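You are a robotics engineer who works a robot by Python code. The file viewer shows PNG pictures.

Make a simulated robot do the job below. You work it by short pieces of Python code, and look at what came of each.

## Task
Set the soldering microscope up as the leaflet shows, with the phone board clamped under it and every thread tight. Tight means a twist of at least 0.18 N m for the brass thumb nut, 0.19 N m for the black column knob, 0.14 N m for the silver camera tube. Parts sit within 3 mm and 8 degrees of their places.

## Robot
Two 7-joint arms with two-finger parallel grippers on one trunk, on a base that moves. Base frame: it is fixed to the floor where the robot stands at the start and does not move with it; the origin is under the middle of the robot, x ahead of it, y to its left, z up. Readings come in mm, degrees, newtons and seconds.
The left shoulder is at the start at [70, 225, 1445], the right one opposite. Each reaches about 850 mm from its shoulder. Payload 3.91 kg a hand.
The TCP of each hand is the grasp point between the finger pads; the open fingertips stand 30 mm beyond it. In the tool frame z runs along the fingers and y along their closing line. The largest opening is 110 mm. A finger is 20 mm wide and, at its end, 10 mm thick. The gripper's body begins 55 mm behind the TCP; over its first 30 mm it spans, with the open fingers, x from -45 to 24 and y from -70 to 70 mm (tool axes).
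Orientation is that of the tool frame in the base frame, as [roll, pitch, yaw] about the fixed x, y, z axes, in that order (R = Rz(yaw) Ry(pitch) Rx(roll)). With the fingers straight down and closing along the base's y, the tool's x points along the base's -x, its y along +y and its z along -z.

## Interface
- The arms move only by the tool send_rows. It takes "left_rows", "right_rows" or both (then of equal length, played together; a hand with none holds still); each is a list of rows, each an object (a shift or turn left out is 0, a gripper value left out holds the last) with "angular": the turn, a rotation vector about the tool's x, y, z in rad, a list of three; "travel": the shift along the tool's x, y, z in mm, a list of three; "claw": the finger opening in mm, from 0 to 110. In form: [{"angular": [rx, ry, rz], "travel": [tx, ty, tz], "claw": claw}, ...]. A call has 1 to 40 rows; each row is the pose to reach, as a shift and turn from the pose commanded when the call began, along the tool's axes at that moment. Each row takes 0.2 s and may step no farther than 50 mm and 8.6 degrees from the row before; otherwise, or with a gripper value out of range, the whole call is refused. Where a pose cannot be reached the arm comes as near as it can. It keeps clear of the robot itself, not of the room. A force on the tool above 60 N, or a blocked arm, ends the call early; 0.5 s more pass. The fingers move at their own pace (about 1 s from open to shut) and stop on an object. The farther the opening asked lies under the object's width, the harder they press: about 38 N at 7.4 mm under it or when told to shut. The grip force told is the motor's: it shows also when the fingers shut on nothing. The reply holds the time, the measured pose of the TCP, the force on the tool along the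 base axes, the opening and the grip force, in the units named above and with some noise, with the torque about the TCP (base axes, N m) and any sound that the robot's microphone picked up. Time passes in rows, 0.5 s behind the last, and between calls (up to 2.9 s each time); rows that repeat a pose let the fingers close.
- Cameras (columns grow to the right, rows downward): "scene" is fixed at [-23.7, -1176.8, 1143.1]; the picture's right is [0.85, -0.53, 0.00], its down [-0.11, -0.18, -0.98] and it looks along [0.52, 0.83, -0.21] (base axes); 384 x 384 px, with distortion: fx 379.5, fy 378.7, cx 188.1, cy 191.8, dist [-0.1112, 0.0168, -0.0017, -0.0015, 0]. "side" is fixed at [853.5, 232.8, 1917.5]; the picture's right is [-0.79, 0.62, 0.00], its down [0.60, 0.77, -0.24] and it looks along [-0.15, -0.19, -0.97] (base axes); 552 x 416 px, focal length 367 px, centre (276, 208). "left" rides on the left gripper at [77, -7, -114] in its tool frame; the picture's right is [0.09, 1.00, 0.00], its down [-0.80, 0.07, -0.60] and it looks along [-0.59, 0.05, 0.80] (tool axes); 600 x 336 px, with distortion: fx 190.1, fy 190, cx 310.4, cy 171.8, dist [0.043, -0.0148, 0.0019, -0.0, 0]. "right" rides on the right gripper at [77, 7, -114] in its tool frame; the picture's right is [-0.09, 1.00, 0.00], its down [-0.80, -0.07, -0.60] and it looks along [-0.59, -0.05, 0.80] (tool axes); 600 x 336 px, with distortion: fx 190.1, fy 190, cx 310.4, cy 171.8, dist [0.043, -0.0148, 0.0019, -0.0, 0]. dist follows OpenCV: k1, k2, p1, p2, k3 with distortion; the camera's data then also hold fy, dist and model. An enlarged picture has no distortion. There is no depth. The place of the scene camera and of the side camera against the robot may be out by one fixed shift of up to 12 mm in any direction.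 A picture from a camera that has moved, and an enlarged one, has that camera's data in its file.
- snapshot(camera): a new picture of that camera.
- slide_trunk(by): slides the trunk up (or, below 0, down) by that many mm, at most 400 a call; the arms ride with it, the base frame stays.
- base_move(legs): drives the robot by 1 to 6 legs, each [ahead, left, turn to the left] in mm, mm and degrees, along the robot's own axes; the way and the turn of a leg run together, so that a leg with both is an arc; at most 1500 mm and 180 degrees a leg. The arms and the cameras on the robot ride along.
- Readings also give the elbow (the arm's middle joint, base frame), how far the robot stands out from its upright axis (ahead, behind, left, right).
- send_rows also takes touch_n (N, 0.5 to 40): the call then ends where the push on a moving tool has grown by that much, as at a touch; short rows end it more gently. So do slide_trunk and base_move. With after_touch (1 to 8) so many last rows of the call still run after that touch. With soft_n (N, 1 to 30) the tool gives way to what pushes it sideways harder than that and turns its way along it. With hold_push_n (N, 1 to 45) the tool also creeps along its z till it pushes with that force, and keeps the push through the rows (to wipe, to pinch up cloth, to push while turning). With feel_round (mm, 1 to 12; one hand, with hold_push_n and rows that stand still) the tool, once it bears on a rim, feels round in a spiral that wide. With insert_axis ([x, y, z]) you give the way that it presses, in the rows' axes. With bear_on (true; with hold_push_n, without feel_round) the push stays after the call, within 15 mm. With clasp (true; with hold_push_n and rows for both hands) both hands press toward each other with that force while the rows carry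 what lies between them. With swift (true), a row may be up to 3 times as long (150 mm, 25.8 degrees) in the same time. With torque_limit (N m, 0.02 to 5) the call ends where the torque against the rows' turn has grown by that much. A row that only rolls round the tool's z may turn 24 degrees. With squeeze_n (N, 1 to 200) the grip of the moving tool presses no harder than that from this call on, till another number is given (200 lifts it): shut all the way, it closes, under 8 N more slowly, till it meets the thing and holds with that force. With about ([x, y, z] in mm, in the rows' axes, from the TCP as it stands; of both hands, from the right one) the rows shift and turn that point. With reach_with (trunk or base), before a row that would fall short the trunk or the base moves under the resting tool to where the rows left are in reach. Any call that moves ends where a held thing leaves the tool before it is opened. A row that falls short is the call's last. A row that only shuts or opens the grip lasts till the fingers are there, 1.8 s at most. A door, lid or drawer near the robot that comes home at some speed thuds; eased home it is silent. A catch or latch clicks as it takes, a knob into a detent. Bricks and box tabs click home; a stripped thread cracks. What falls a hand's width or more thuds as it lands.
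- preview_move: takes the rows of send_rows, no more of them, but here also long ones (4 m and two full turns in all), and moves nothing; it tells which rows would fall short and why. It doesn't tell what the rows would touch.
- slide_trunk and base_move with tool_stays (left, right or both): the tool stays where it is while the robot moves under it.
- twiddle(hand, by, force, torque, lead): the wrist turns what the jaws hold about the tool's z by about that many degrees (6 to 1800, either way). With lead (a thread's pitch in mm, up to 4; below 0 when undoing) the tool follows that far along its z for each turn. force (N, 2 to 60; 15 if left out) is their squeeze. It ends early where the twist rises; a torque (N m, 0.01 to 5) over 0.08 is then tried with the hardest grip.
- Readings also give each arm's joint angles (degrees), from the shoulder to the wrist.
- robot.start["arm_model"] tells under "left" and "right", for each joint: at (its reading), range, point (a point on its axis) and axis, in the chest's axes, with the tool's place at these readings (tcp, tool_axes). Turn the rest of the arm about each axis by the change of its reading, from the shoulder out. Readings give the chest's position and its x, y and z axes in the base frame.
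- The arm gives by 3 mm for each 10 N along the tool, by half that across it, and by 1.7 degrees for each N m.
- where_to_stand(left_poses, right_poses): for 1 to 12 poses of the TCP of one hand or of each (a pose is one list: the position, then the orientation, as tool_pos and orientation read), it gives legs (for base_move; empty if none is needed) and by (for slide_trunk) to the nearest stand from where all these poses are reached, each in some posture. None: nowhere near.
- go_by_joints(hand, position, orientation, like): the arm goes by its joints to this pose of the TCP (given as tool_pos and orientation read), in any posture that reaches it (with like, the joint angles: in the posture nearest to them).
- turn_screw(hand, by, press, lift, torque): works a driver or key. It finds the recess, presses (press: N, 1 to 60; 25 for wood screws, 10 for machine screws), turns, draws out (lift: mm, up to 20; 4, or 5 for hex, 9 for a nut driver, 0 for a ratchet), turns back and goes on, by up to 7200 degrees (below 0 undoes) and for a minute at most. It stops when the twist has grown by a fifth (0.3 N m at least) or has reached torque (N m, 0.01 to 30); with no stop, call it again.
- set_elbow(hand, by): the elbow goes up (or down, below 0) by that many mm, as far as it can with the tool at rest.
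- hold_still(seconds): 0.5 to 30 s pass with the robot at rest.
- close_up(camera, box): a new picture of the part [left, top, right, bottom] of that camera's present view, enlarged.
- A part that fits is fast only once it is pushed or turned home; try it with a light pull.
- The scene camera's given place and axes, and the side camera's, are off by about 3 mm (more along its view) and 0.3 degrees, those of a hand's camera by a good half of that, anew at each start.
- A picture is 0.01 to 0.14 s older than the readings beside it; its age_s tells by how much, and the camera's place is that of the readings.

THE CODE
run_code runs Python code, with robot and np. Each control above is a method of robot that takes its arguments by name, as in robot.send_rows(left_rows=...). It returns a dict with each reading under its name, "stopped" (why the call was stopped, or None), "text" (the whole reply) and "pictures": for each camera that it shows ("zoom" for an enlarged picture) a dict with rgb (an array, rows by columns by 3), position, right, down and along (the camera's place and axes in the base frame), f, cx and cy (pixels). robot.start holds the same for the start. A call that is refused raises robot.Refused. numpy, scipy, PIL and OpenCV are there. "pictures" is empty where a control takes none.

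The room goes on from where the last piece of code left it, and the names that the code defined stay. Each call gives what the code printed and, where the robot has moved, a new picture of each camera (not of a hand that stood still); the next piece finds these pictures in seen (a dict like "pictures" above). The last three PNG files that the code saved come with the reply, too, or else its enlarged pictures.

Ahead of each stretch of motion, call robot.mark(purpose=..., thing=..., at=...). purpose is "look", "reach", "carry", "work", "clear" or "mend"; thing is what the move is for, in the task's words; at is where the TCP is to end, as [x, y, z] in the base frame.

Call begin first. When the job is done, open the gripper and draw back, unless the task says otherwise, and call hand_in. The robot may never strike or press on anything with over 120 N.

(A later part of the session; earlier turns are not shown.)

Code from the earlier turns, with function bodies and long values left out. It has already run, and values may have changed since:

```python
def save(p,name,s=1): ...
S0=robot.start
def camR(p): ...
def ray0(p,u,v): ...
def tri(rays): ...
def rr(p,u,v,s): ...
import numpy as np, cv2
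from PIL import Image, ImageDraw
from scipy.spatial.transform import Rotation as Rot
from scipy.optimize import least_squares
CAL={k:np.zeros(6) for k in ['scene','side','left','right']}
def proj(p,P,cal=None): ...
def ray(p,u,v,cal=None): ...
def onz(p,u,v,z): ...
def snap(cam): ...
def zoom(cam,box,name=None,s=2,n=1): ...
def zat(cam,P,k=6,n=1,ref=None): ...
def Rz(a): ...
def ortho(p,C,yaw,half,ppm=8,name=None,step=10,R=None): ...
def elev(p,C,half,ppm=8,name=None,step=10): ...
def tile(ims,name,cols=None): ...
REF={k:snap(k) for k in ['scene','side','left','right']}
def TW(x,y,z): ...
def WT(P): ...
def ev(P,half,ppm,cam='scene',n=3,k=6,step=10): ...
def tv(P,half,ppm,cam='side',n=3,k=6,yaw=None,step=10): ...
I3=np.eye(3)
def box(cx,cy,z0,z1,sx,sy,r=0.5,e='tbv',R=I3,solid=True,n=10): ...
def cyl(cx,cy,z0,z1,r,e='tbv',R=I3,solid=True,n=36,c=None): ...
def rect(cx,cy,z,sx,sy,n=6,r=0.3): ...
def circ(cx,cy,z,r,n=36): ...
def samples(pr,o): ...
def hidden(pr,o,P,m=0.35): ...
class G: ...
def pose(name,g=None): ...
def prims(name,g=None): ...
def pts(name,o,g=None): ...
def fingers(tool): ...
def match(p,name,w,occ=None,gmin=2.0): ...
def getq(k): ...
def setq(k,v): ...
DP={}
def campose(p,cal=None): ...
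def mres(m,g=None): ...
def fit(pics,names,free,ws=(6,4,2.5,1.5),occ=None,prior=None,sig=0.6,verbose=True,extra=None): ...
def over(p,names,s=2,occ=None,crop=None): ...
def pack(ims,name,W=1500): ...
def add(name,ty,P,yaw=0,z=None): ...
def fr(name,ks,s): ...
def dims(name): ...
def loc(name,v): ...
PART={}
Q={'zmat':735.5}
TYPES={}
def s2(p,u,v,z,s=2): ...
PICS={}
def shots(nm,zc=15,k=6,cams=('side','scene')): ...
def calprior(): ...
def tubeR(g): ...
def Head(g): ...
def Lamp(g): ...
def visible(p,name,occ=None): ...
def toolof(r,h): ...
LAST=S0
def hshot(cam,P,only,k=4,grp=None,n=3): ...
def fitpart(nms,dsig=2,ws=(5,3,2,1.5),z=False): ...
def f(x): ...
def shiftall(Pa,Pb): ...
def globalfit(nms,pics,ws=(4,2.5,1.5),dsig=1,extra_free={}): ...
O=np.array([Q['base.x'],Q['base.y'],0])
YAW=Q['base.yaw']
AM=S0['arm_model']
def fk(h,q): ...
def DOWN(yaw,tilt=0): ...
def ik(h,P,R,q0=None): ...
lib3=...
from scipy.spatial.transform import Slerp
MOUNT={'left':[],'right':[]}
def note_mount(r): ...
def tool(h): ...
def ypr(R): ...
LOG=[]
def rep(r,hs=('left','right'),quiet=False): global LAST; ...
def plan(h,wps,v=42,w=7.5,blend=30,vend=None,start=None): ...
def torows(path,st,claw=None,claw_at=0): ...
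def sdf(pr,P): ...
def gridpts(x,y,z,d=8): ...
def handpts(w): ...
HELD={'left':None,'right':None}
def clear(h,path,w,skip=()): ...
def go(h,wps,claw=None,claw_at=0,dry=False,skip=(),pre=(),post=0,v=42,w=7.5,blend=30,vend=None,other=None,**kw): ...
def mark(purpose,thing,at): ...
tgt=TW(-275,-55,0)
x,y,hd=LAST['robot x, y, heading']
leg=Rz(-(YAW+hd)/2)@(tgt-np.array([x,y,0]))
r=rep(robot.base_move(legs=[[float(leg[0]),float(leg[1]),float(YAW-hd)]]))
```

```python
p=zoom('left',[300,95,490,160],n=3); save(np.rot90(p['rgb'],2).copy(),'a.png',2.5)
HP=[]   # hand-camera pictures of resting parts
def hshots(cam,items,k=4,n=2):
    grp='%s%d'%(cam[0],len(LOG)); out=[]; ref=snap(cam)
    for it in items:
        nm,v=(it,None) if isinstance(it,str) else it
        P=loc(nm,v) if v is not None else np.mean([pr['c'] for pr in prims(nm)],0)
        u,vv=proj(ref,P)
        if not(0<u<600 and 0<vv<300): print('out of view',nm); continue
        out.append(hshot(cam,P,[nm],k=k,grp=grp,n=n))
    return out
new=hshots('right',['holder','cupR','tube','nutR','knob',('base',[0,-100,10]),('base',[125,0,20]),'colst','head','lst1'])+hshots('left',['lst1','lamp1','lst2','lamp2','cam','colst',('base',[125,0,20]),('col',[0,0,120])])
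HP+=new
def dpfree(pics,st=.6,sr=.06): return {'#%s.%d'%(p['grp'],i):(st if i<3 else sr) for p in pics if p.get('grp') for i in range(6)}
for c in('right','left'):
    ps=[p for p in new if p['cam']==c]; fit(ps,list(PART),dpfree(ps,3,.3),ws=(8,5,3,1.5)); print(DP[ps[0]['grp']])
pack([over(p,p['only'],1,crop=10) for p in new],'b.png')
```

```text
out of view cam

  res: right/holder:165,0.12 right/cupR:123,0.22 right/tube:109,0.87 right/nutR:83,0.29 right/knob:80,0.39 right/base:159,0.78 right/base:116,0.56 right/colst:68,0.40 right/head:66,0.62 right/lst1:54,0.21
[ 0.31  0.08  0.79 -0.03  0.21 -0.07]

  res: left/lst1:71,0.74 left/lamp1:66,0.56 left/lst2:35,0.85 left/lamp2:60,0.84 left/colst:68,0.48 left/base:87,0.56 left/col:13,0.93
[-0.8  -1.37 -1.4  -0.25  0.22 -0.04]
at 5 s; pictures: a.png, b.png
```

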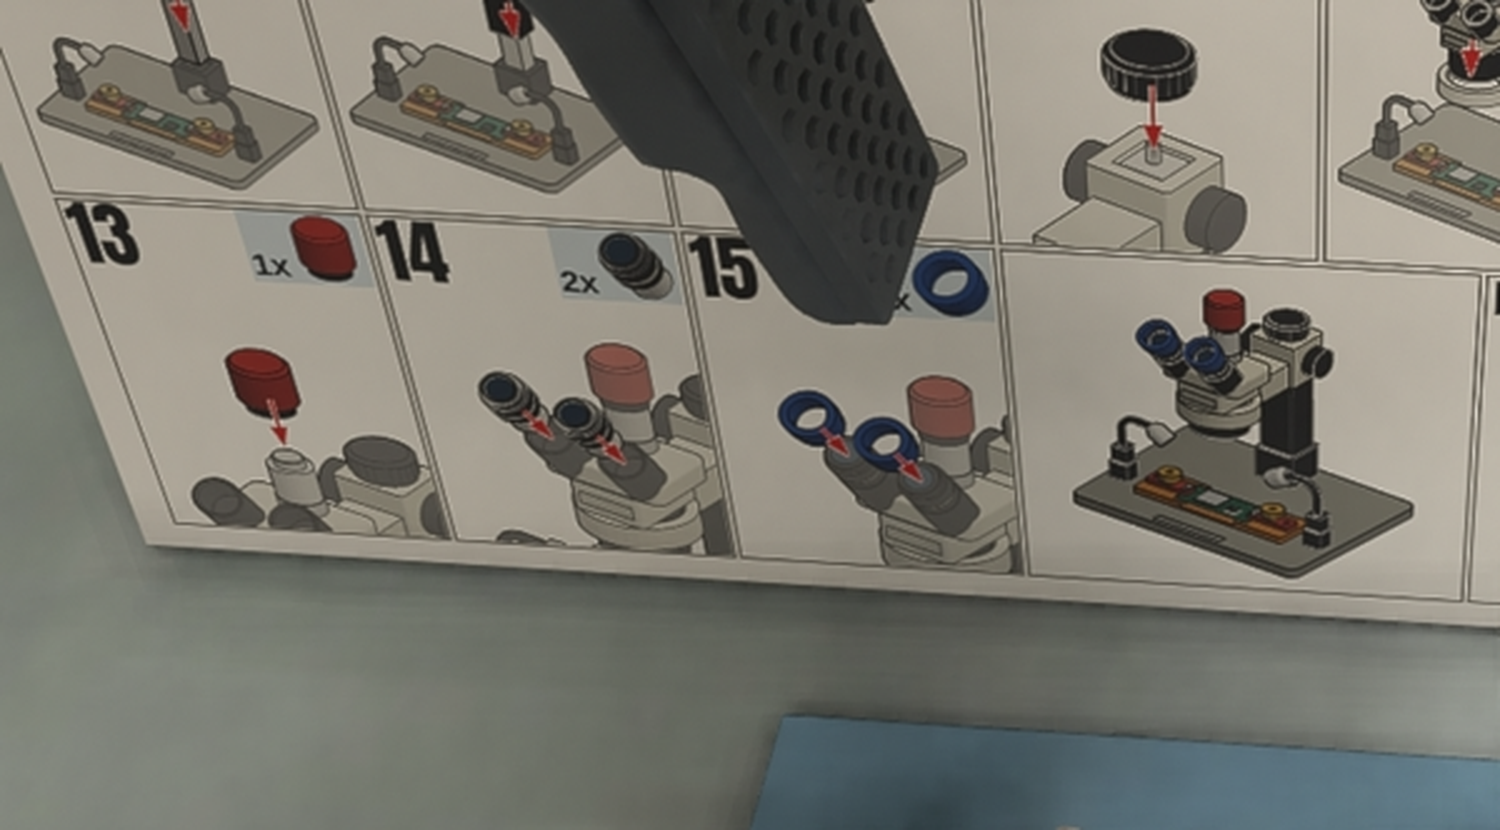

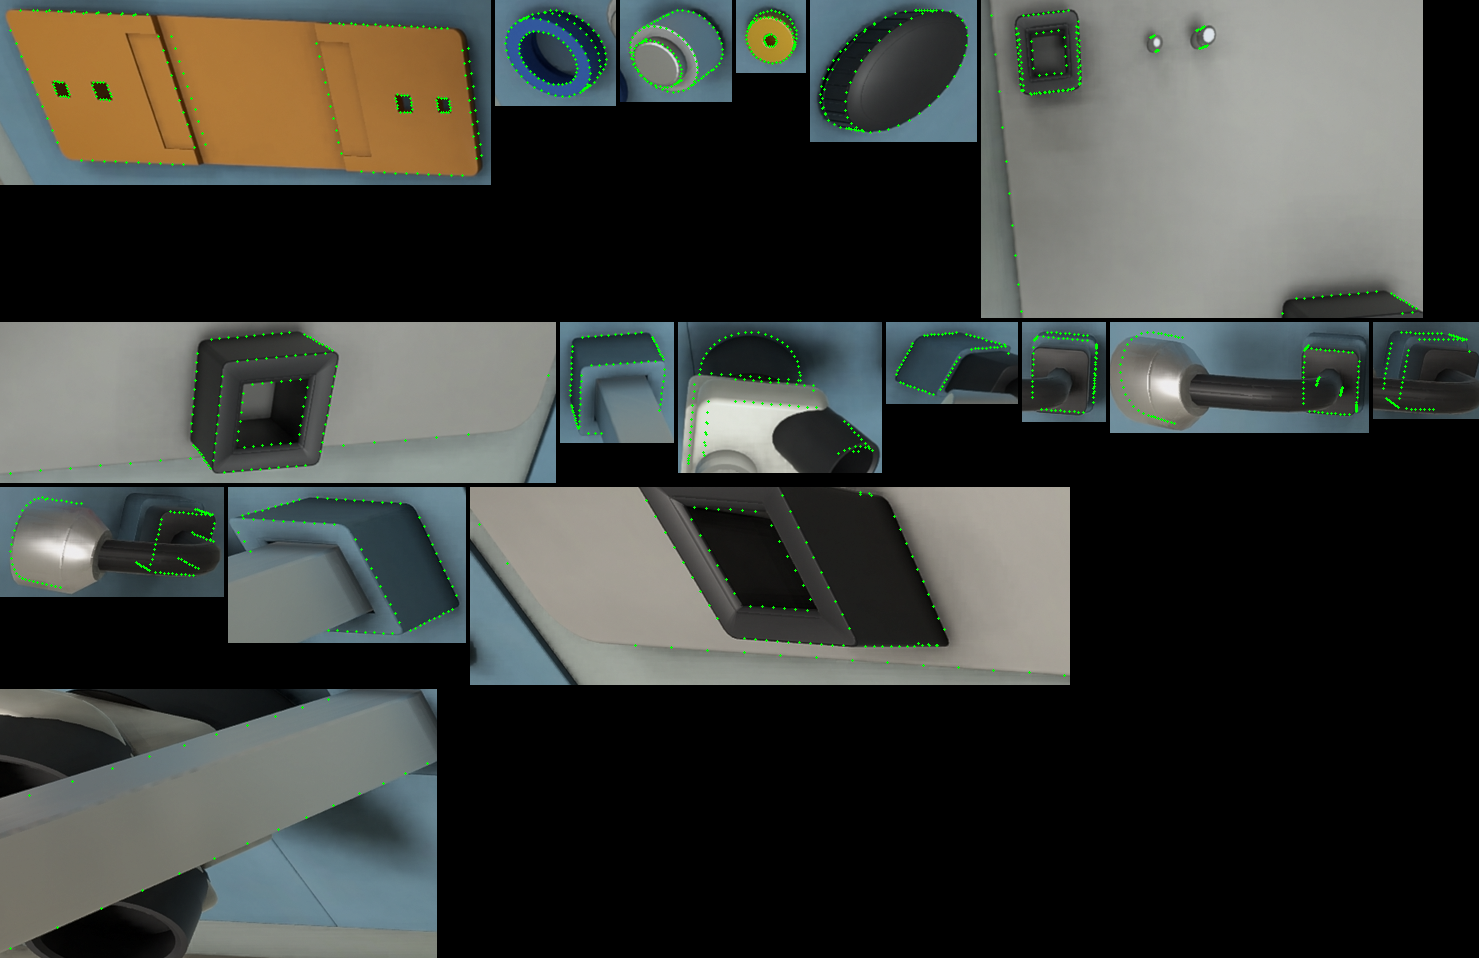

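```python
def Tyaw(nm): return Q[nm+'.yaw']-YAW
P=pose('holder')[0]; B=pose('board')[0]
args=dict(claw=72,other=dict(wps=[([B[0],B[1],1010],DOWN(Tyaw('board')-90))],claw=62))
go('right',[([P[0],P[1],955],DOWN(Tyaw('holder')+90))],dry=True,**args)
```

```text
right 14 rows; clear tube:156 eye2:159 col:165 eye1:174 cupR:189 holder:193
left 16 rows; clear leaflet:109 lamp2:132 lamp1:133 sleeve:161 wall:162 lst1:193
   right hand would fall short: row 3, 4, 5, 6, 7, 8, 9, 10, 11, 12, 13, 14, 15, 16 (row 3: the arm would meet the robot's body; short by 20.0 mm and 7.0 degrees; another posture of the arm reaches the last pose; with reach_with the robot looks for a place from which the rows are in reach)
at 5 s; pictures: scene, side
```

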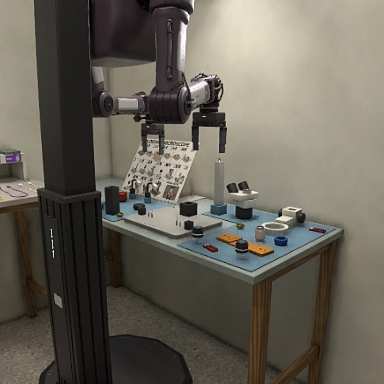

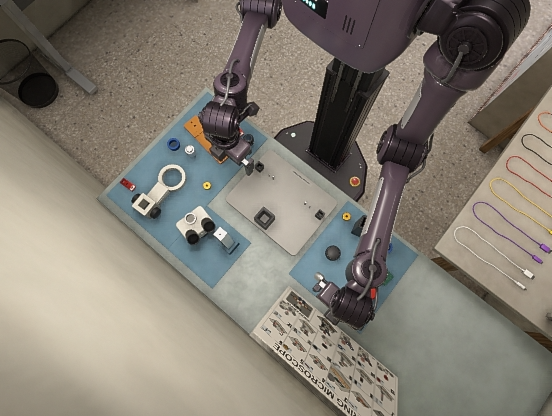

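```python
def pv(h,wps,dz=0):
    "long rows; wps in table frame (x,y,z,yaw[,tilt]); dz = how much lower the trunk would be"
    st=tool(h); path=[(TW(a[0],a[1],a[2]+dz),DOWN(*a[3:]),0) for a in wps]
    return robot.preview_move(**{h+'_rows':torows(path,st)})['text'][:230]
for wps in([(32,-338,955,0)],[(90,-132,1023,83)],[(90,-132,900,0),(32,-338,860,83)],[(32,-338,860,83)],[(120,-200,950,40),(32,-338,860,83)],[(150,-338,950,83),(32,-338,860,83)],[(32,-338,860,-97)],[(32,-338,955,-97)],[(32,-338,810,83)]):
    print(wps,pv('right',wps))
for wps in([(17,381,1010,-99)],[(17,381,900,-99)],[(17,381,900,81)],[(17,381,1010,0)],[(17,381,860,-99)]):
    print(wps,pv('left',wps))
def elbowscan(h,x,y,z,yw,cz,tl=0):
    out=[]
    for j5 in(-60,-40,-20,0,20,40,60):
        m=AM[h];P=np.array([x+272,y+54,z-cz]);R=Rz(-YAW)@DOWN(yw,tl)
        def f(q):
            t,Rt,_=fk(h,q); return np.r_[t-P,Rot.from_matrix(Rt@R.T).as_rotvec()*300,q[4]-j5]
        s=least_squares(f,ik(h,P,R)[0]); e=fk(h,s.x)[2][3]; out.append('j5=%d:j1 %d j2 %d j6 %d e(%d,%d,%d)'%(j5,s.x[0],s.x[1],s.x[5],*e))
    print((x,y,z,cz),' | '.join(out))
elbowscan('right',90,-132,1023,0,1445);elbowscan('right',32,-338,755,83,1370);elbowscan('right',32,-338,755,83,1290);elbowscan('right',-62,-285,755,76,1370);elbowscan('right',0,0,770,90,1370)
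```

```text
[(32, -338, 955, 0)] every row is in reach
[(90, -132, 1023, 83)] right hand would fall short: row 1 (row 1: the arm would meet the robot's body; short by 0.0 mm and 71.0 degrees; another posture of the arm reaches the last pose; with reach_with the robot looks for a place from which the rows ar
[(90, -132, 900, 0), (32, -338, 860, 83)] every row is in reach
[(32, -338, 860, 83)] right hand would fall short: row 1 (row 1: the arm would meet the robot's body; short by 214.0 mm and 66.0 degrees; another posture of the arm reaches the last pose; with reach_with the robot looks for a place from which the rows 
[(120, -200, 950, 40), (32, -338, 860, 83)] right hand would fall short: row 1, 2 (row 1: the arm would meet the robot's body; short by 62.0 mm and 24.0 degrees; another posture of the arm reaches the last pose; with reach_with the robot looks for a place from which the row
[(150, -338, 950, 83), (32, -338, 860, 83)] right hand would fall short: row 1, 2 (row 1: the arm would meet the robot's body; short by 204.0 mm and 74.0 degrees; another posture of the arm reaches the last pose; with reach_with the robot looks for a place from which the ro
[(32, -338, 860, -97)] every row is in reach
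[(32, -338, 955, -97)] every row is in reach
[(32, -338, 810, 83)] every row is in reach
[(17, 381, 1010, -99)] every row is in reach
[(17, 381, 900, -99)] every row is in reach
[(17, 381, 900, 81)] every row is in reach
[(17, 381, 1010, 0)] every row is in reach
[(17, 381, 860, -99)] every row is in reach
(90, -132, 1023, 1445) j5=-60:j1 -8 j2 -16 j6 -109 e(42,-139,-286) | j5=-40:j1 -9 j2 -8 j6 -106 e(35,-176,-294) | j5=-20:j1 -9 j2 -2 j6 -104 e(36,-208,-298) | j5=0:j1 -7 j2 3 j6 -103 e(45,-236,-299) | j5=20:j1 -4 j2 8 j6 -104 e(62,-259,-298) | j5=40:j1 1 j2 12 j6 -106 e(87,-279,-294) | j5=60:j1 8 j2 16 j6 -109 e(121,-296,-286)
(32, -338, 755, 1370) j5=-60:j1 -8 j2 38 j6 -49 e(49,-404,-241) | j5=-40:j1 -19 j2 16 j6 -63 e(-8,-313,-277) | j5=-20:j1 -21 j2 3 j6 -69 e(-23,-249,-286) | j5=0:j1 -20 j2 -4 j6 -70 e(-19,-205,-287) | j5=20:j1 -17 j2 -12 j6 -69 e(-2,-165,-286) | j5=40:j1 -9 j2 -23 j6 -63 e(40,-114,-277) | j5=60:j1 13 j2 -36 j6 -49 e(133,-59,-240)
(32, -338, 755, 1290) j5=-60:j1 -20 j2 2 j6 -80 e(-18,-246,-287) | j5=-40:j1 -22 j2 -1 j6 -82 e(-31,-222,-284) | j5=-20:j1 -24 j2 -4 j6 -82 e(-39,-208,-281) | j5=0:j1 -24 j2 -5 j6 -82 e(-40,-200,-279) | j5=20:j1 -23 j2 -6 j6 -82 e(-35,-193,-281) | j5=40:j1 -21 j2 -8 j6 -81 e(-22,-185,-284) | j5=60:j1 -16 j2 -11 j6 -80 e(0,-169,-287)
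(-62, -285, 755, 1370) j5=-60:j1 -13 j2 46 j6 -50 e(32,-434,-213) | j5=-40:j1 -11 j2 48 j6 -48 e(37,-441,-207) | j5=-20:j1 -36 j2 17 j6 -61 e(-87,-311,-244) | j5=0:j1 -38 j2 -1 j6 -63 e(-104,-220,-247) | j5=20:j1 -35 j2 -19 j6 -61 e(-81,-130,-244) | j5=40:j1 -7 j2 -49 j6 -48 e(52,-9,-207) | j5=60:j1 -9 j2 -47 j6 -50 e(46,-15,-213)
(0, 0, 770, 1370) j5=-60:j1 36 j2 4 j6 -46 e(244,-228,-241) | j5=-40:j1 10 j2 6 j6 -70 e(131,-240,-292) | j5=-20:j1 2 j2 4 j6 -74 e(93,-234,-299) | j5=0:j1 -1 j2 2 j6 -75 e(68,-222,-300) | j5=20:j1 -5 j2 -1 j6 -74 e(49,-202,-299) | j5=40:j1 -9 j2 -8 j6 -70 e(32,-167,-292) | j5=60:j1 -17 j2 -33 j6 -46 e(9,-56,-241)
at 5 s; pictures: scene, side
```

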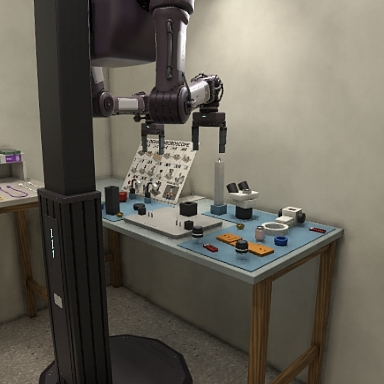

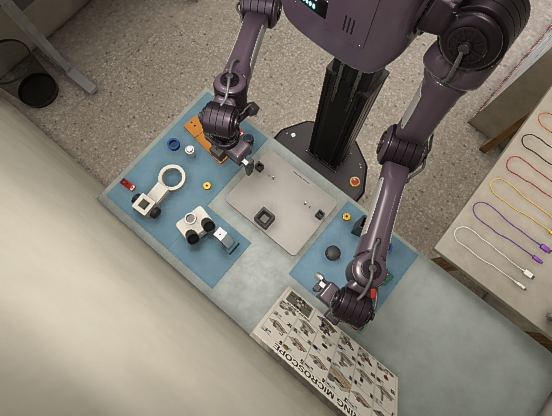

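```python
args=dict(claw=72,other=dict(wps=[([B[0],B[1],930],DOWN(-85)),([B[0],B[1],850],DOWN(Tyaw('board')-90))],claw=62))
wps=[([P[0],P[1],880],DOWN(-85)),([P[0],P[1],810],DOWN(Tyaw('holder')-90))]
go('right',wps,dry=True,**args)
```

```text
right 16 rows; clear tube:19 eye2:50 holder:53 mat:56 cupR:65 clamp1:67
left 16 rows; clear cam:58 cupL:78 board:86 lamp2:92 sleeve:93 mat:96
   every row is in reach
at 5 s; pictures: scene, side
```

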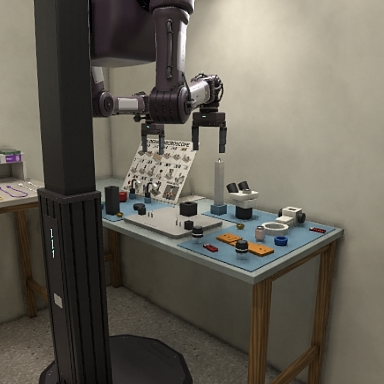

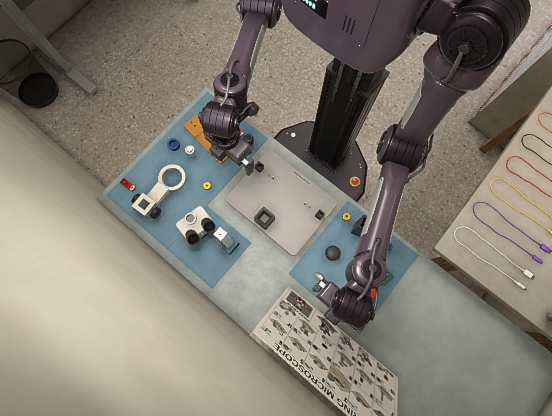

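```python
mark('reach','orange board holder',wps[-1][0])
r=go('right',wps,**args)
new=hshots('right',[('holder',[0,75,10]),('holder',[0,0,10]),'clamp1','eye1','tube','nutR'],k=3)+hshots('left',['board','sleeve','cupL','cam','lst1','lst2'],k=3)
HP+=new
for c in('right','left'):
    ps=[p for p in new if p['cam']==c]; fit(ps,list(PART),dpfree(ps,3,.3),ws=(12,8,5,3,1.5)); print(DP[ps[0]['grp']])
pack([over(p,p['only'],1,crop=10) for p in new],'b.png')
```

```text
t=10.0 stopped=None  {"left joints allow a turn about the tool's z of": [150.0, -150.0], "right joints allow a turn about the tool's z of": [0.0, -360.0]}
   right T [  33.01 -336.72  810.86] ypr [-96.84   0.02   0.06] F [-0.42  0.91  0.  ] M [-0.04  0.03  0.  ] w 71.9 0.1 q [-18  -9  16  87  10 -67  70]
   left T [ 15.76 380.17 851.72] ypr [-98.74   0.13   0.09] F [ 0.25 -0.26 -0.4 ] M [ 0.01 -0.01 -0.01] w 61.7 0.0 q [-15   8  36  83 -48 -69 -87]
out of view eye1
out of view nutR

  res: right/holder:53,0.24 right/holder:46,0.22 right/clamp1:118,0.27 right/tube:116,0.46
[-0.16  2.11  3.23 -0.09  0.15 -0.06]

  res: left/board:116,0.50 left/sleeve:14,0.15 left/cupL:79,0.43 left/cam:65,0.29 left/lst1:59,0.43 left/lst2:24,0.68
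[-3.31  0.41  0.94 -0.04  0.18  0.05]
at 10 s; pictures: scene, right, left, side, b.png
```

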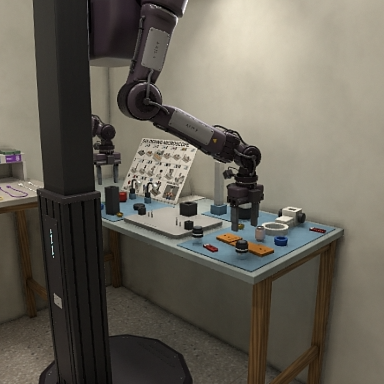

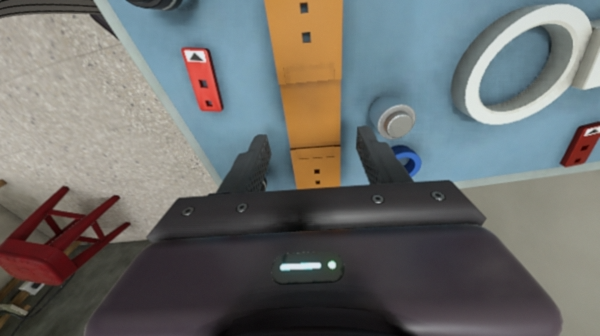

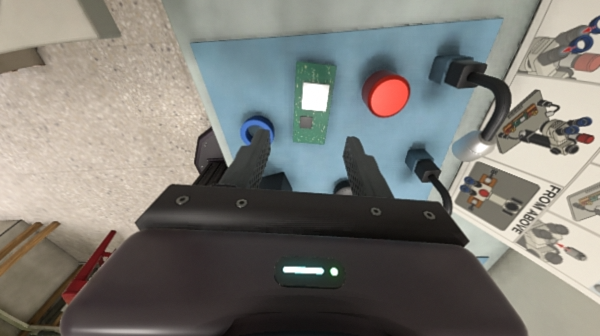

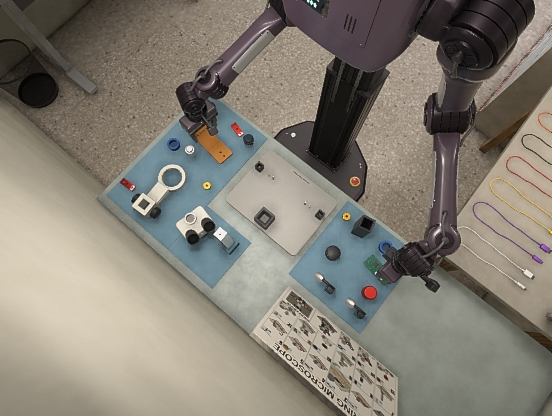

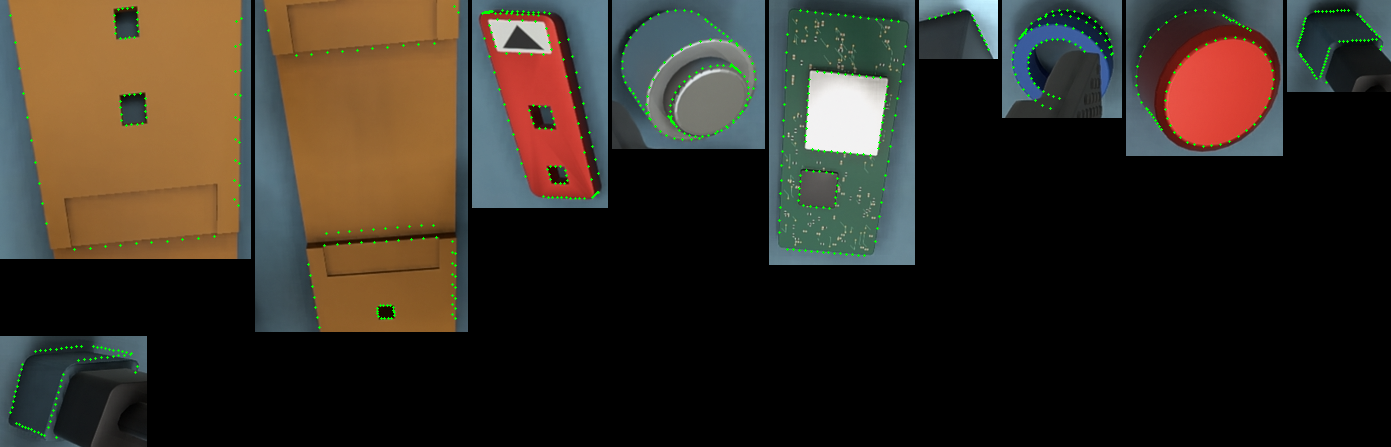

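```python
ims=[];FP=[]
for h in('right','left'):
    t,R=tool(h); w=LAST[h+'_grip_width']
    for s in(-1,1):
        p=zat(h,t+R@np.array([0,s*(w/2+3),10]),k=5,n=4); p.update(h=h,w=w,s=s); FP.append(p)
        im=Image.fromarray(p['rgb']).crop((150,0,450,336)).resize((600,672),Image.BICUBIC).point(lambda v:min(255,int(255*(v/255)**.6)))
        ims.append(im)
tile(ims[:2],'a.png',2)
t,R=tool('right')
a=ev(t+[0,0,30],(75,80),5,k=5).point(lambda v:min(255,int(255*(v/255)**.7))); 
b=Image.fromarray(zat('side',t+[0,0,30],k=6,n=3,ref=REF['side'])['rgb']).resize((995,750),Image.BICUBIC).point(lambda v:min(255,int(255*(v/255)**.7)))
pack([a,b],'b.png',1900)
```

```text
at 10 s; pictures: a.png, b.png
```

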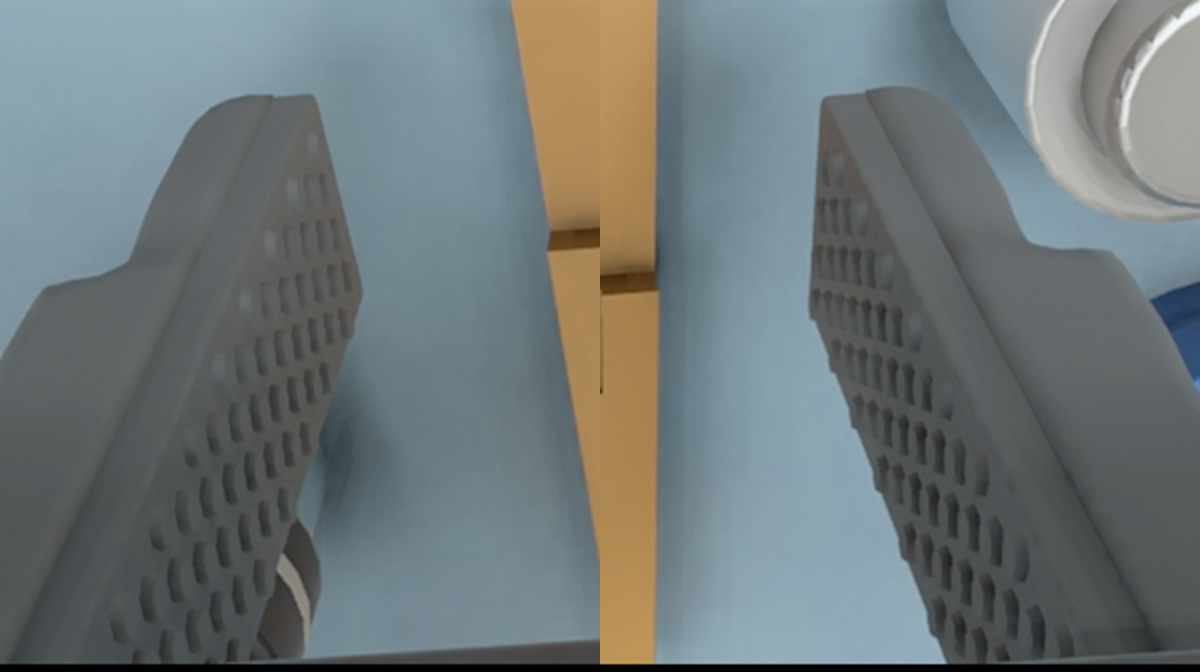

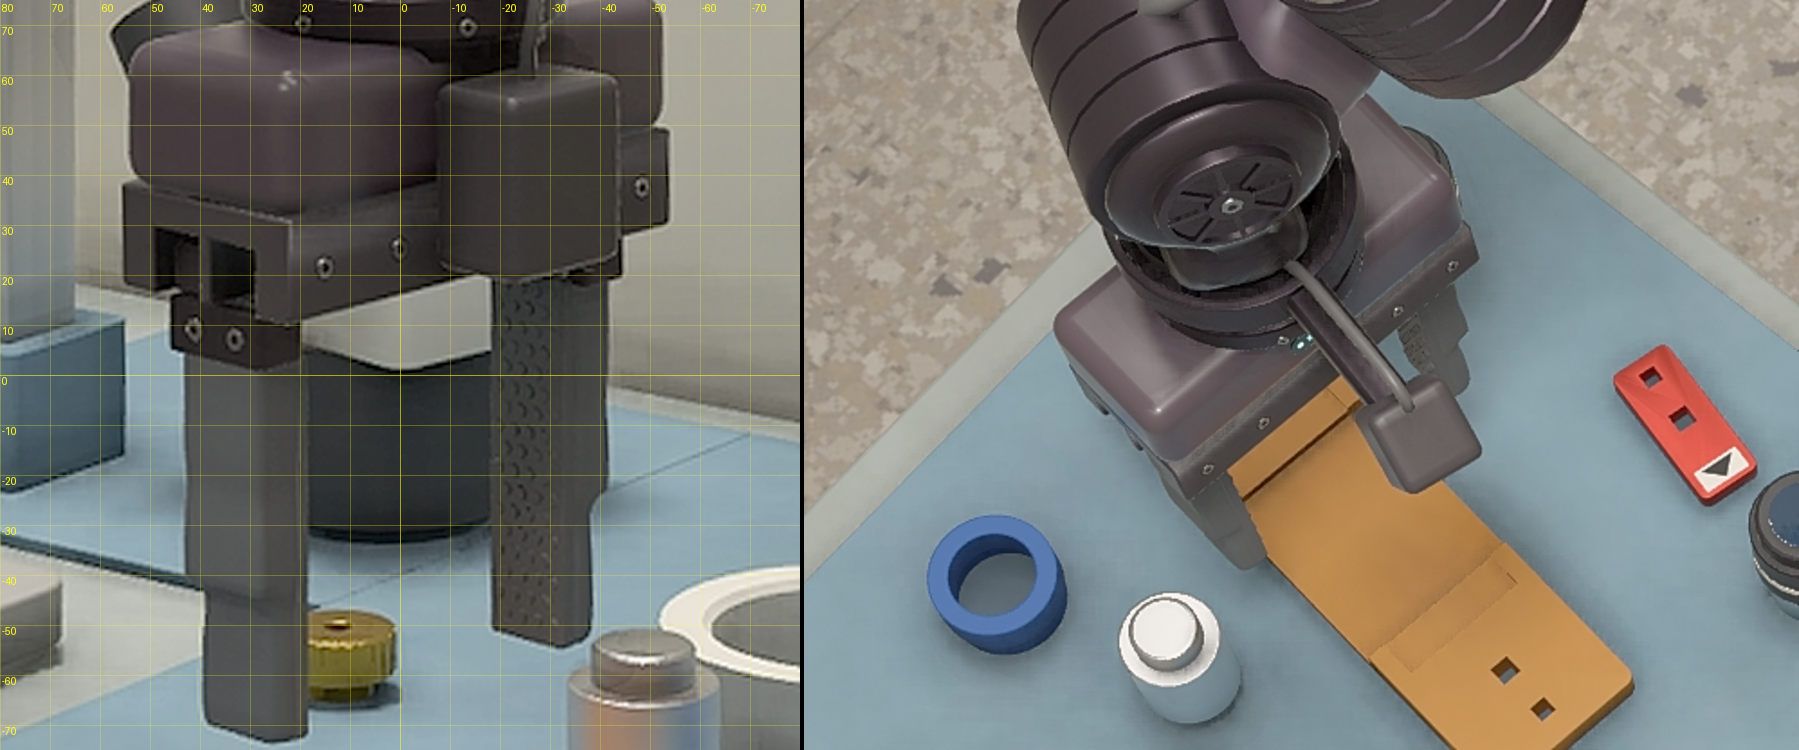

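```python
def line(a,b,n=8): # edge between two points
    a=np.array(a,float);b=np.array(b,float);d=b-a;L=np.linalg.norm(d);R=Rot.align_vectors([d/L],[[0,0,1]])[0].as_matrix() if abs(d[2]/L)<.999 else I3
    return dict(t='line',c=(a+b)/2,h=L/2,R=R,solid=False,n=n,e='',up=0)
_samples=samples
def samples(pr,o):
    if pr['t']!='line': return _samples(pr,o)
    s=((np.arange(pr['n'])+.5)/pr['n']*2-1)*.88*pr['h']; a=pr['R'][:,2]; return pr['c']+s[:,None]*a,np.tile(a,(pr['n'],1))
def visible(p,name,occ=None):
    o,R=campose(p); ps=prims(name); s=[samples(pr,o) for pr in ps]; Rp=pose(name)[1]
    P=np.vstack([a for a,b in s]);T=np.vstack([b for a,b in s])
    Pv=np.vstack([a+(0 if pr['solid'] else pr.get('up',2.2))*(Rp[:,2] if pr['t']=='line' else pr['R'][:,2]) for (a,b),pr in zip(s,ps)])
    uv=proj(p,P); H,W=p['rgb'].shape[:2]
    ok=((P-o)@R[:,2]>20)&(uv[:,0]>4)&(uv[:,0]<W-4)&(uv[:,1]>4)&(uv[:,1]<H-4)
    if not ok.any(): return P,T,uv,ok
    if occ is None: occ=p.get('occ') or [n for n in PART if PART[n]!='Pads']
    sol=[pr for nm in set(list(occ)+[name]) for pr in prims(nm) if pr['solid']]
    if PART[name]!='Pads':
        for tl in p.get('tools',[]): sol+=fingers(tl)
    for pr in sol: ok&=~hidden(pr,o,Pv)
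    return P,T,uv,ok
def fingers(tool):
    t,R,w=tool; out=[]
    for pr in [box(0,s*(w/2+5.5),0,32,23,14) for s in(1,-1)]+[box(0,s*(w/2+9),-55,8,24,21) for s in(1,-1)]+[box(0,0,-75,-50,50,144),box(0,0,-105,-70,56,134),box(-33,0,-95,-52,28,34),cyl(0,0,-260,-100,50),box(80,0,-135,-118,30,34)][:4]:
        pr['c']=t+R@pr['c'];pr['R']=R;out.append(pr)
    return out
def Holder(g):
    l,w,h,gp=g('l'),g('w'),g('h'),g('gap'); rw,rl=g('rw',45),g('rl',97); hc=g('hc',6); out=[box(0,0,0,hc,w,gp,.1,'')]
    for s in(1,-1):
        out+=[box(0,s*(l+gp)/4,0,h,w,(l-gp)/2,.1,''),rect(0,s*g('p'),h,g('a'),g('a'),4),rect(0,s*(g('p')+g('dp')),h,g('b'),g('b'),4),line([-w/2+3,s*l/2,h],[w/2-3,s*l/2,h]),line([-w/2+3,s*l/2,0],[w/2-3,s*l/2,0]),
              line([s*w/2,-gp/2,hc],[s*w/2,gp/2,hc]),line([s*w/2,-l/2+3,0],[s*w/2,l/2-3,0],16),line([-rw/2,s*rl/2,h],[rw/2,s*rl/2,h]),line([-w/2,s*gp/2,hc],[w/2,s*gp/2,hc])]
        for k in(1,-1): out+=[line([k*w/2,s*gp/2,h],[k*w/2,s*(l/2-3),h]),line([k*rw/2,s*gp/2,h],[k*rw/2,s*rl/2,h],4)]
    return out
TYPES['Holder']=Holder
def Pads(g): # in the tool frame
    w=g('w')+2*g('d',.5); pw=g('pw',20)/2; zt=30; out=[]
    for s in(1,-1):
        y=s*w/2; out+=[line([-pw,y,zt],[pw,y,zt],10),line([-pw,y,-12],[-pw,y,zt],12),line([pw,y,-12],[pw,y,zt],12),line([pw,y,zt],[pw,y+s*3,zt],4),line([-pw,y,zt],[-pw,y+s*3,zt],4),
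              box(0,y+s*5,-50,zt,2*pw,10,.1,'')]
    return out
TYPES['Pads']=Pads
_pose=pose; PADPIC={}
def pose(name,g=None):
    if PART[name]!='Pads': return _pose(name,g)
    g=g or G(name); p=PADPIC[name]; h=p['cam'][0].upper(); o,Rc=campose(p); m=M0[p['cam']]
    R=Rc@m[1].T@Rot.from_rotvec(np.radians([g(h+'a',0),g(h+'b',0),g(h+'c',0)])).as_matrix()
    return o-R@(m[0]+[g(h+'u',0),g(h+'v',0),g(h+'s',0)]),R
M0={h:(np.array([77,s*7,-114.]),Rot.from_rotvec(np.mean(MOUNT[h],0)[3:]).as_matrix()) for h,s in(('left',-1),('right',1))}
PADS=[]
def padshots(h,fixed=('scene',)):
    nm='pads%s%d'%(h[0],len(LOG)); PART[nm]='Pads'; w=LAST[h+'_grip_width']; Q[nm+'.w']=w; grp='%s%d'%(h[0],len(LOG)); DP.setdefault(grp,np.zeros(6)); t,R=tool(h); out=[]
    for s in(-1,1):
        p=zat(h,t+R@np.array([0,s*(w/2+3),12]),k=5,n=3); p.update(only=[nm],grp=grp,occ=[nm]); out.append(p)
    PADPIC[nm]=out[0]
    for c in fixed: out.append(dict(zat(c,t+R@[0,0,10],n=3,ref=REF[c]),only=[nm],occ=[nm]))
    PADS.extend(out); return nm,out
nr,pr_=padshots('right'); nl,pl_=padshots('left',())
mk=lambda h:{'Pads.'+h+k:s for k,s in zip('uvsabc',(2,2,2,.3,.3,.3))}
prims(nr);prims(nl)
fit(pr_[:2]+pl_,[nr,nl],{**mk('R'),**mk('L'),'Pads.d':.5},ws=(14,9,5,3,2))
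pack([over(p,p['only'],1.5,crop=20) for p in pr_+pl_],'a.png')
```

```text
Pads.Ru=-2.35(0.78) Pads.Rv=-1.18(0.65) Pads.Rs=1.49(0.90) Pads.Ra=-0.43(0.20) Pads.Rb=0.03(0.26) Pads.Rc=0.18(0.25) Pads.Lu=1.79(0.82) Pads.Lv=0.93(0.55) Pads.Ls=-3.33(1.08) Pads.La=0.04(0.17) Pads.Lb=0.05(0.25) Pads.Lc=-0.01(0.17) Pads.d=0.45(0.21)
  res: right/padsr4:28,0.41 right/padsr4:16,1.08 left/padsl4:15,0.97 left/padsl4:25,0.13
at 10 s; pictures: a.png
```

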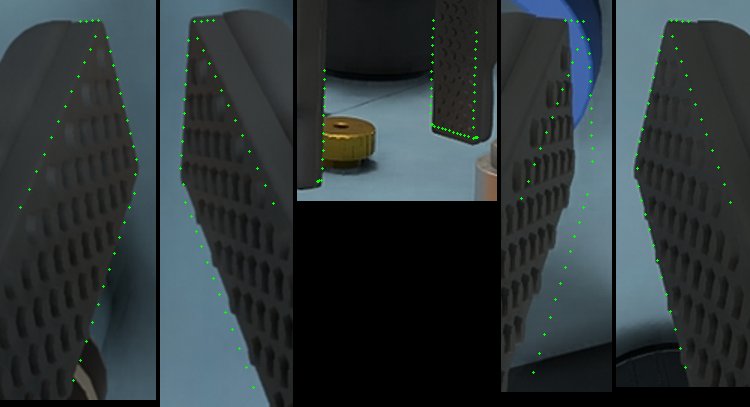

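```python
Q.update({'Pads.d':1.3,'Pads.Lv':1.9,'Pads.Ra':0})
fit(pr_[:2]+pl_,[nr,nl],{**mk('R'),**mk('L'),'Pads.d':.5,'Pads.pw':.5},ws=(5,3,2),prior={**{k:0 for k in {**mk('R'),**mk('L')}},'Pads.pw':20})
pack([over(p,p['only'],1.5,crop=20) for p in pr_+pl_],'a.png')
prims('holder')
for nm in PICS:
    for p in PICS[nm]:
        if p['cam'] in('left','right'): p['grp']=p['cam'][0]+'0'; DP.setdefault(p['grp'],np.zeros(6))
PICS['holder2']=[dict(zat(c,loc('holder',[0,0,5]),n=3,ref=REF[c]),only=['holder'],tools=[(*tool('right'),72)]) for c in('scene',)]
allp=[p for nm in PICS for p in PICS[nm]]+HP
ef=dpfree(allp); pri={k:0 for k in ef}
def globalfit(nms,pics,ws=(3,2,1.5),dsig=1):
    free={'zmat':5}
    for nm in nms:
        free.update(fr(nm,'x y',3))
        if PART[nm] not in('Eye','Tube','Cup','Nut','Cam','Knob'): free.update(fr(nm,'yaw',2))
        if nm in('base','board','col','lamp1','lamp2'): free.update(fr(nm,'z',3))
        if dsig: free.update({k:dsig for k in dims(nm)})
    ef=dpfree(pics); free.update({'@%s.%d'%(c,i):100 for c in CAL for i in range(6)}); free.update(ef)
    return fit(pics,nms,free,ws,extra=calprior,verbose=False,prior={k:0 for k in ef})
ms=globalfit([n for n in PART if PART[n]!='Pads'],allp)
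print(CAL,Q['zmat']);print(DP); print(' '.join('%s/%s:%.2f'%(m['p']['cam'][:2],m['name'],np.median(abs(m['r']))) for m in ms if np.median(abs(m['r']))>.45))
for nm in('base','holder','board'): print(nm,pose(nm)[0],round(Q[nm+'.yaw'],2))
print({k:round(v,1) for k,v in Q.items() if k[:4] in('Hold','Boar')})
for h,n in(('right',nr),('left',nl)): print(h,'pads',WT(pose(n)[0]),ypr(pose(n)[1]),'tool',WT(tool(h)[0]),ypr(tool(h)[1]))
pack([over(p,p['only'],1.3,crop=10) for p in allp if p['only']==['holder']]+[over(pr_[2],[nr],2,crop=20)],'b.png')
```

```text
Pads.Ru=-3.03(0.73) Pads.Rv=-1.51(0.46) Pads.Rs=2.00(1.03) Pads.Ra=0.13(0.14) Pads.Rb=0.08(0.24) Pads.Rc=0.03(0.13) Pads.Lu=1.30(0.85) Pads.Lv=2.23(0.51) Pads.Ls=-2.68(1.18) Pads.La=-0.06(0.14) Pads.Lb=0.07(0.25) Pads.Lc=0.05(0.13) Pads.d=1.38(0.25) Pads.pw=19.61(0.19)
  res: right/padsr4:19,0.69 right/padsr4:38,0.35 left/padsl4:32,0.18 left/padsl4:26,0.08
{'scene': array([ 0.66,  7.18,  7.83, -0.18, -0.07,  0.04]), 'side': array([-2.97,  4.62,  6.77,  0.2 ,  0.1 ,  0.03]), 'left': array([ 2.45, -0.34, -1.16,  0.  , -0.04, -0.07]), 'right': array([-1.96,  2.78,  2.45,  0.01, -0.05,  0.01])} 723.9270632426394
{'r3': array([ 0.2 , -0.17, -0.26,  0.  ,  0.05, -0.03]), 'l3': array([ 0.28, -0.25, -0.3 , -0.01,  0.04, -0.05]), 'r4': array([-0.17,  0.4 ,  0.83, -0.02, -0.  ,  0.01]), 'l4': array([-0.35, -0.05,  0.15,  0.01, -0.02,  0.03]), 'l0': array([ 0.46,  0.24, -0.04, -0.  , -0.03,  0.02]), 'r0': array([-0.35,  0.21, -0.18,  0.02, -0.06,  0.03])}
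si/nutR:0.61 sc/nutL:0.53 le/cam:0.48 si/sleeve:0.47 le/sleeve:0.50 ri/sleeve:0.47 si/col:0.56 si/lst1:0.63 le/lamp1:0.54 si/lst2:0.64 sc/lamp2:0.46 sc/lst2:0.78 le/lamp2:0.58 le/lst2:0.96 ri/base:0.56 ri/head:0.49 le/lst1:0.60 le/lamp1:0.62 le/lst2:0.58 le/lamp2:0.64 le/lst1:0.47 le/lst2:0.83
base [609.03 -10.82 737.6 ] 12.25
holder [ 711.81 -333.64  723.93] 5.2
board [545.44 364.96 731.95] 3.29
{'Holder.rx': 0.0, 'Holder.ry': 0.0, 'Holder.l': 196.0, 'Holder.gap': 70.0, 'Holder.h': 9.9, 'Holder.w': 58.0, 'Holder.p': 68.1, 'Holder.a': 6.8, 'Holder.dp': 18.0, 'Holder.b': 5.8, 'Board.rx': 0.0, 'Board.ry': 0.0, 'Board.w': 44.0, 'Board.l': 96.1, 'Board.sx': 2.1, 'Board.sy': 14.2, 'Board.sh': 2.9, 'Board.sw': 29.8, 'Board.sl': 29.8, 'Board.cx': -6.2, 'Board.cy': -17.5, 'Board.ch': 2.6, 'Board.cw': 15.7, 'Holder.rw': 45.1, 'Holder.rl': 97.1, 'Holder.hc': 5.1}
right pads [  31.55 -336.96  812.96] [-96.92   0.17  -0.03] tool [  33.01 -336.72  810.86] [-96.84   0.02   0.06]
left pads [ 15.15 380.1  849.53] [-98.79   0.14   0.01] tool [ 15.76 380.17 851.72] [-98.74   0.13   0.09]
at 10 s; pictures: a.png, b.png
```

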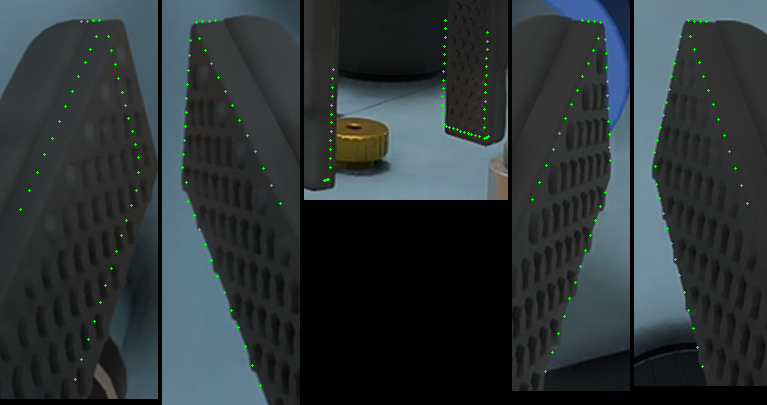

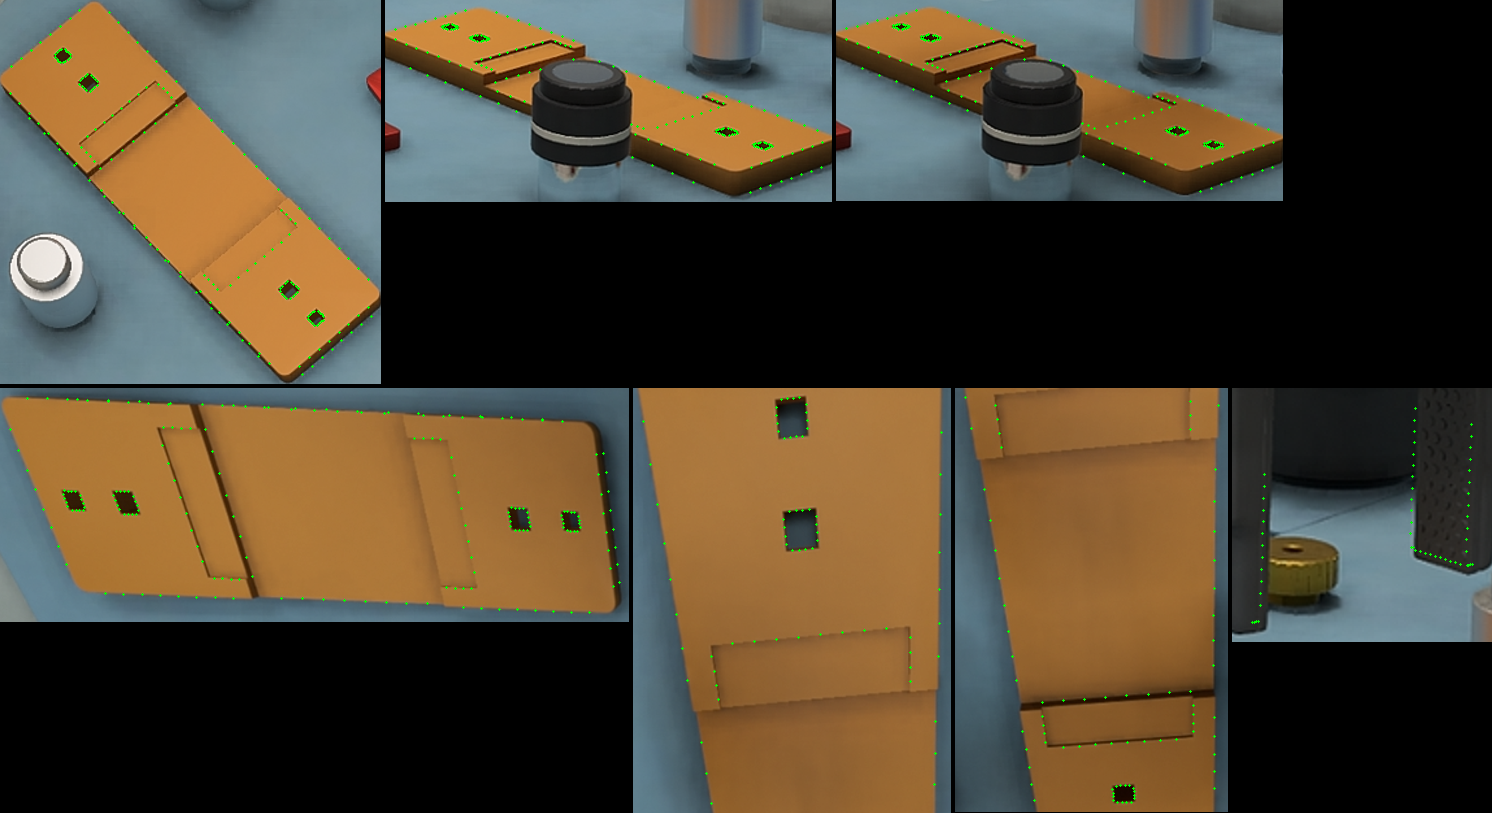

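```python
O=np.array([Q['base.x'],Q['base.y'],0]);YAW=Q['base.yaw']
P=pose('holder')[0]; Rg=DOWN(Tyaw('holder')-90); zg=Q['zmat']+30
mark('reach','orange board holder',[P[0],P[1],zg+.8])
r=go('right',[([P[0],P[1],zg+5],Rg)],v=25)
r=rep(robot.send_rows(right_rows=[dict(travel=[0,0,z]) for z in(2,3.5,4.5,5.5,6.5,7.5)]+[dict(travel=[0,0,-1.0])],touch_n=2,after_touch=1),['right'])
print(r['text'][-400:])
```

```text
t=11.5 stopped=None  {"right joints allow a turn about the tool's z of": [0.0, -360.0]}
   right T [  30.61 -338.06  758.76] ypr [-97.28  -0.09  -0.15] F [ 0.09 -0.53  0.5 ] M [-0.03  0.02 -0.02] w 71.9 0.0 q [-12  -9  19  74   8 -59  70]
t=13.7 stopped=None  {"right joints allow a turn about the tool's z of": [0.0, -360.0], 'a touch in row 5; it went on from row 7': ''}
   right T [  31.3  -338.47  762.88] ypr [-97.14  -0.06  -0.1 ] F [-0.26 -0.25  0.3 ] M [ 0.07 -0.01 -0.02] w 71.9 0.2 q [-13  -9  19  75   8 -60  70]
]
right_elbow: [412.8, -296.7, 1151.2]
right joints allow a turn about the tool's z of: [0.0, -360.0]
a touch in row 5; it went on from row 7
trunk travel left (down, up): [-940.0, 0.0]
robot x, y, heading: [349.5, -125.8, 12.5]
stands out: [367.0, 265.0, 537.0, 334.0]
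chest position: [351.9, -121.4, 1445.2]
chest axes: [[0.9767, 0.2144, -0.0017], [-0.2144, 0.9767, -0.0008], [0.0015, 0.0011, 1.0]]
at 14 s; pictures: scene, right, side
```

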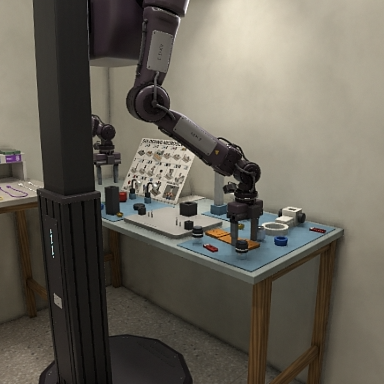

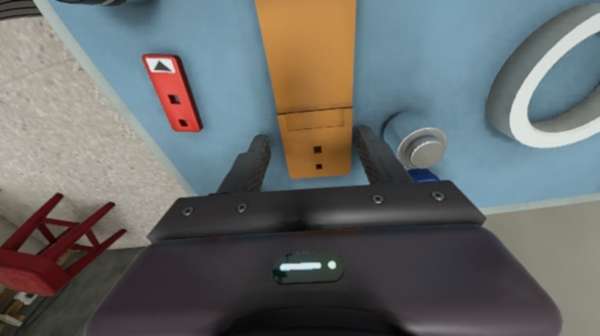

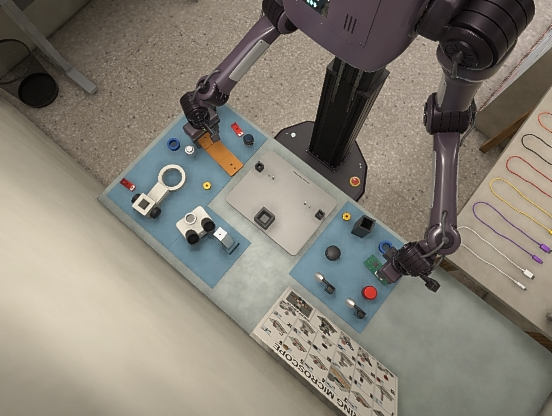

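```python
t,R=tool('right')
a=zat('side',loc('holder',[0,0,5]),k=4,n=2,ref=REF['side']); b=zat('scene',loc('holder',[0,0,5]),k=5,n=2,ref=REF['scene']); c=zoom('right',[130,0,490,202],n=2)
pack([over(a,['holder','clamp1','tube'],1.5),over(b,['holder','clamp1','tube'],1.6),over(c,['holder','clamp1','tube'],1.5)],'a.png')
for l in LOG[-2:]: print(l['text'][:600])
```

```text
time: 11.5
left_tool_pos: [543.8, 362.4, 851.5]
left_orientation: [-179.9, 0.1, 93.5]
left_force: [0.9, -0.3, -0.7]
left_torque: [0.0, -0.01, 0.03]
left_grip_width: 61.7
left_gripper_force: 0.0
left_joint angles: [-14.8, 8.1, 35.9, 83.3, -47.6, -69.4, -87.0]
left_elbow: [297.1, 152.2, 1154.4]
right_tool_pos: [711.9, -334.9, 758.0]
right_orientation: [179.9, -0.1, 94.8]
right_force: [0.2, -0.5, 0.5]
right_torque: [-0.03, 0.01, -0.02]
right_grip_width: 71.9
right_gripper_force: 0.0
right_joint angles: [-12.2, -9.0, 19.0, 73.6, 8.0, -58.8, 70.0]
right_elbow: [416.1, -298.4, 1150.4]
right joints a
time: 13.7
left_tool_pos: [543.8, 362.4, 851.4]
left_orientation: [-179.9, 0.1, 93.5]
left_force: [0.1, -0.7, 0.0]
left_torque: [0.01, 0.02, -0.01]
left_grip_width: 61.7
left_gripper_force: 0.0
left_joint angles: [-14.8, 8.1, 35.9, 83.3, -47.6, -69.4, -87.0]
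left_elbow: [297.1, 152.2, 1154.4]
right_tool_pos: [711.8, -334.0, 763.7]
right_orientation: [-180.0, -0.1, 94.9]
right_force: [-0.2, -0.3, 0.3]
right_torque: [0.07, 0.0, -0.02]
right_grip_width: 71.9
right_gripper_force: 0.2
right_joint angles: [-12.6, -9.1, 18.8, 74.8, 8.3, -59.6, 69.8]
right_elbow: [412.8, -296.7, 1151.2]
right joints a
at 14 s; pictures: a.png
```

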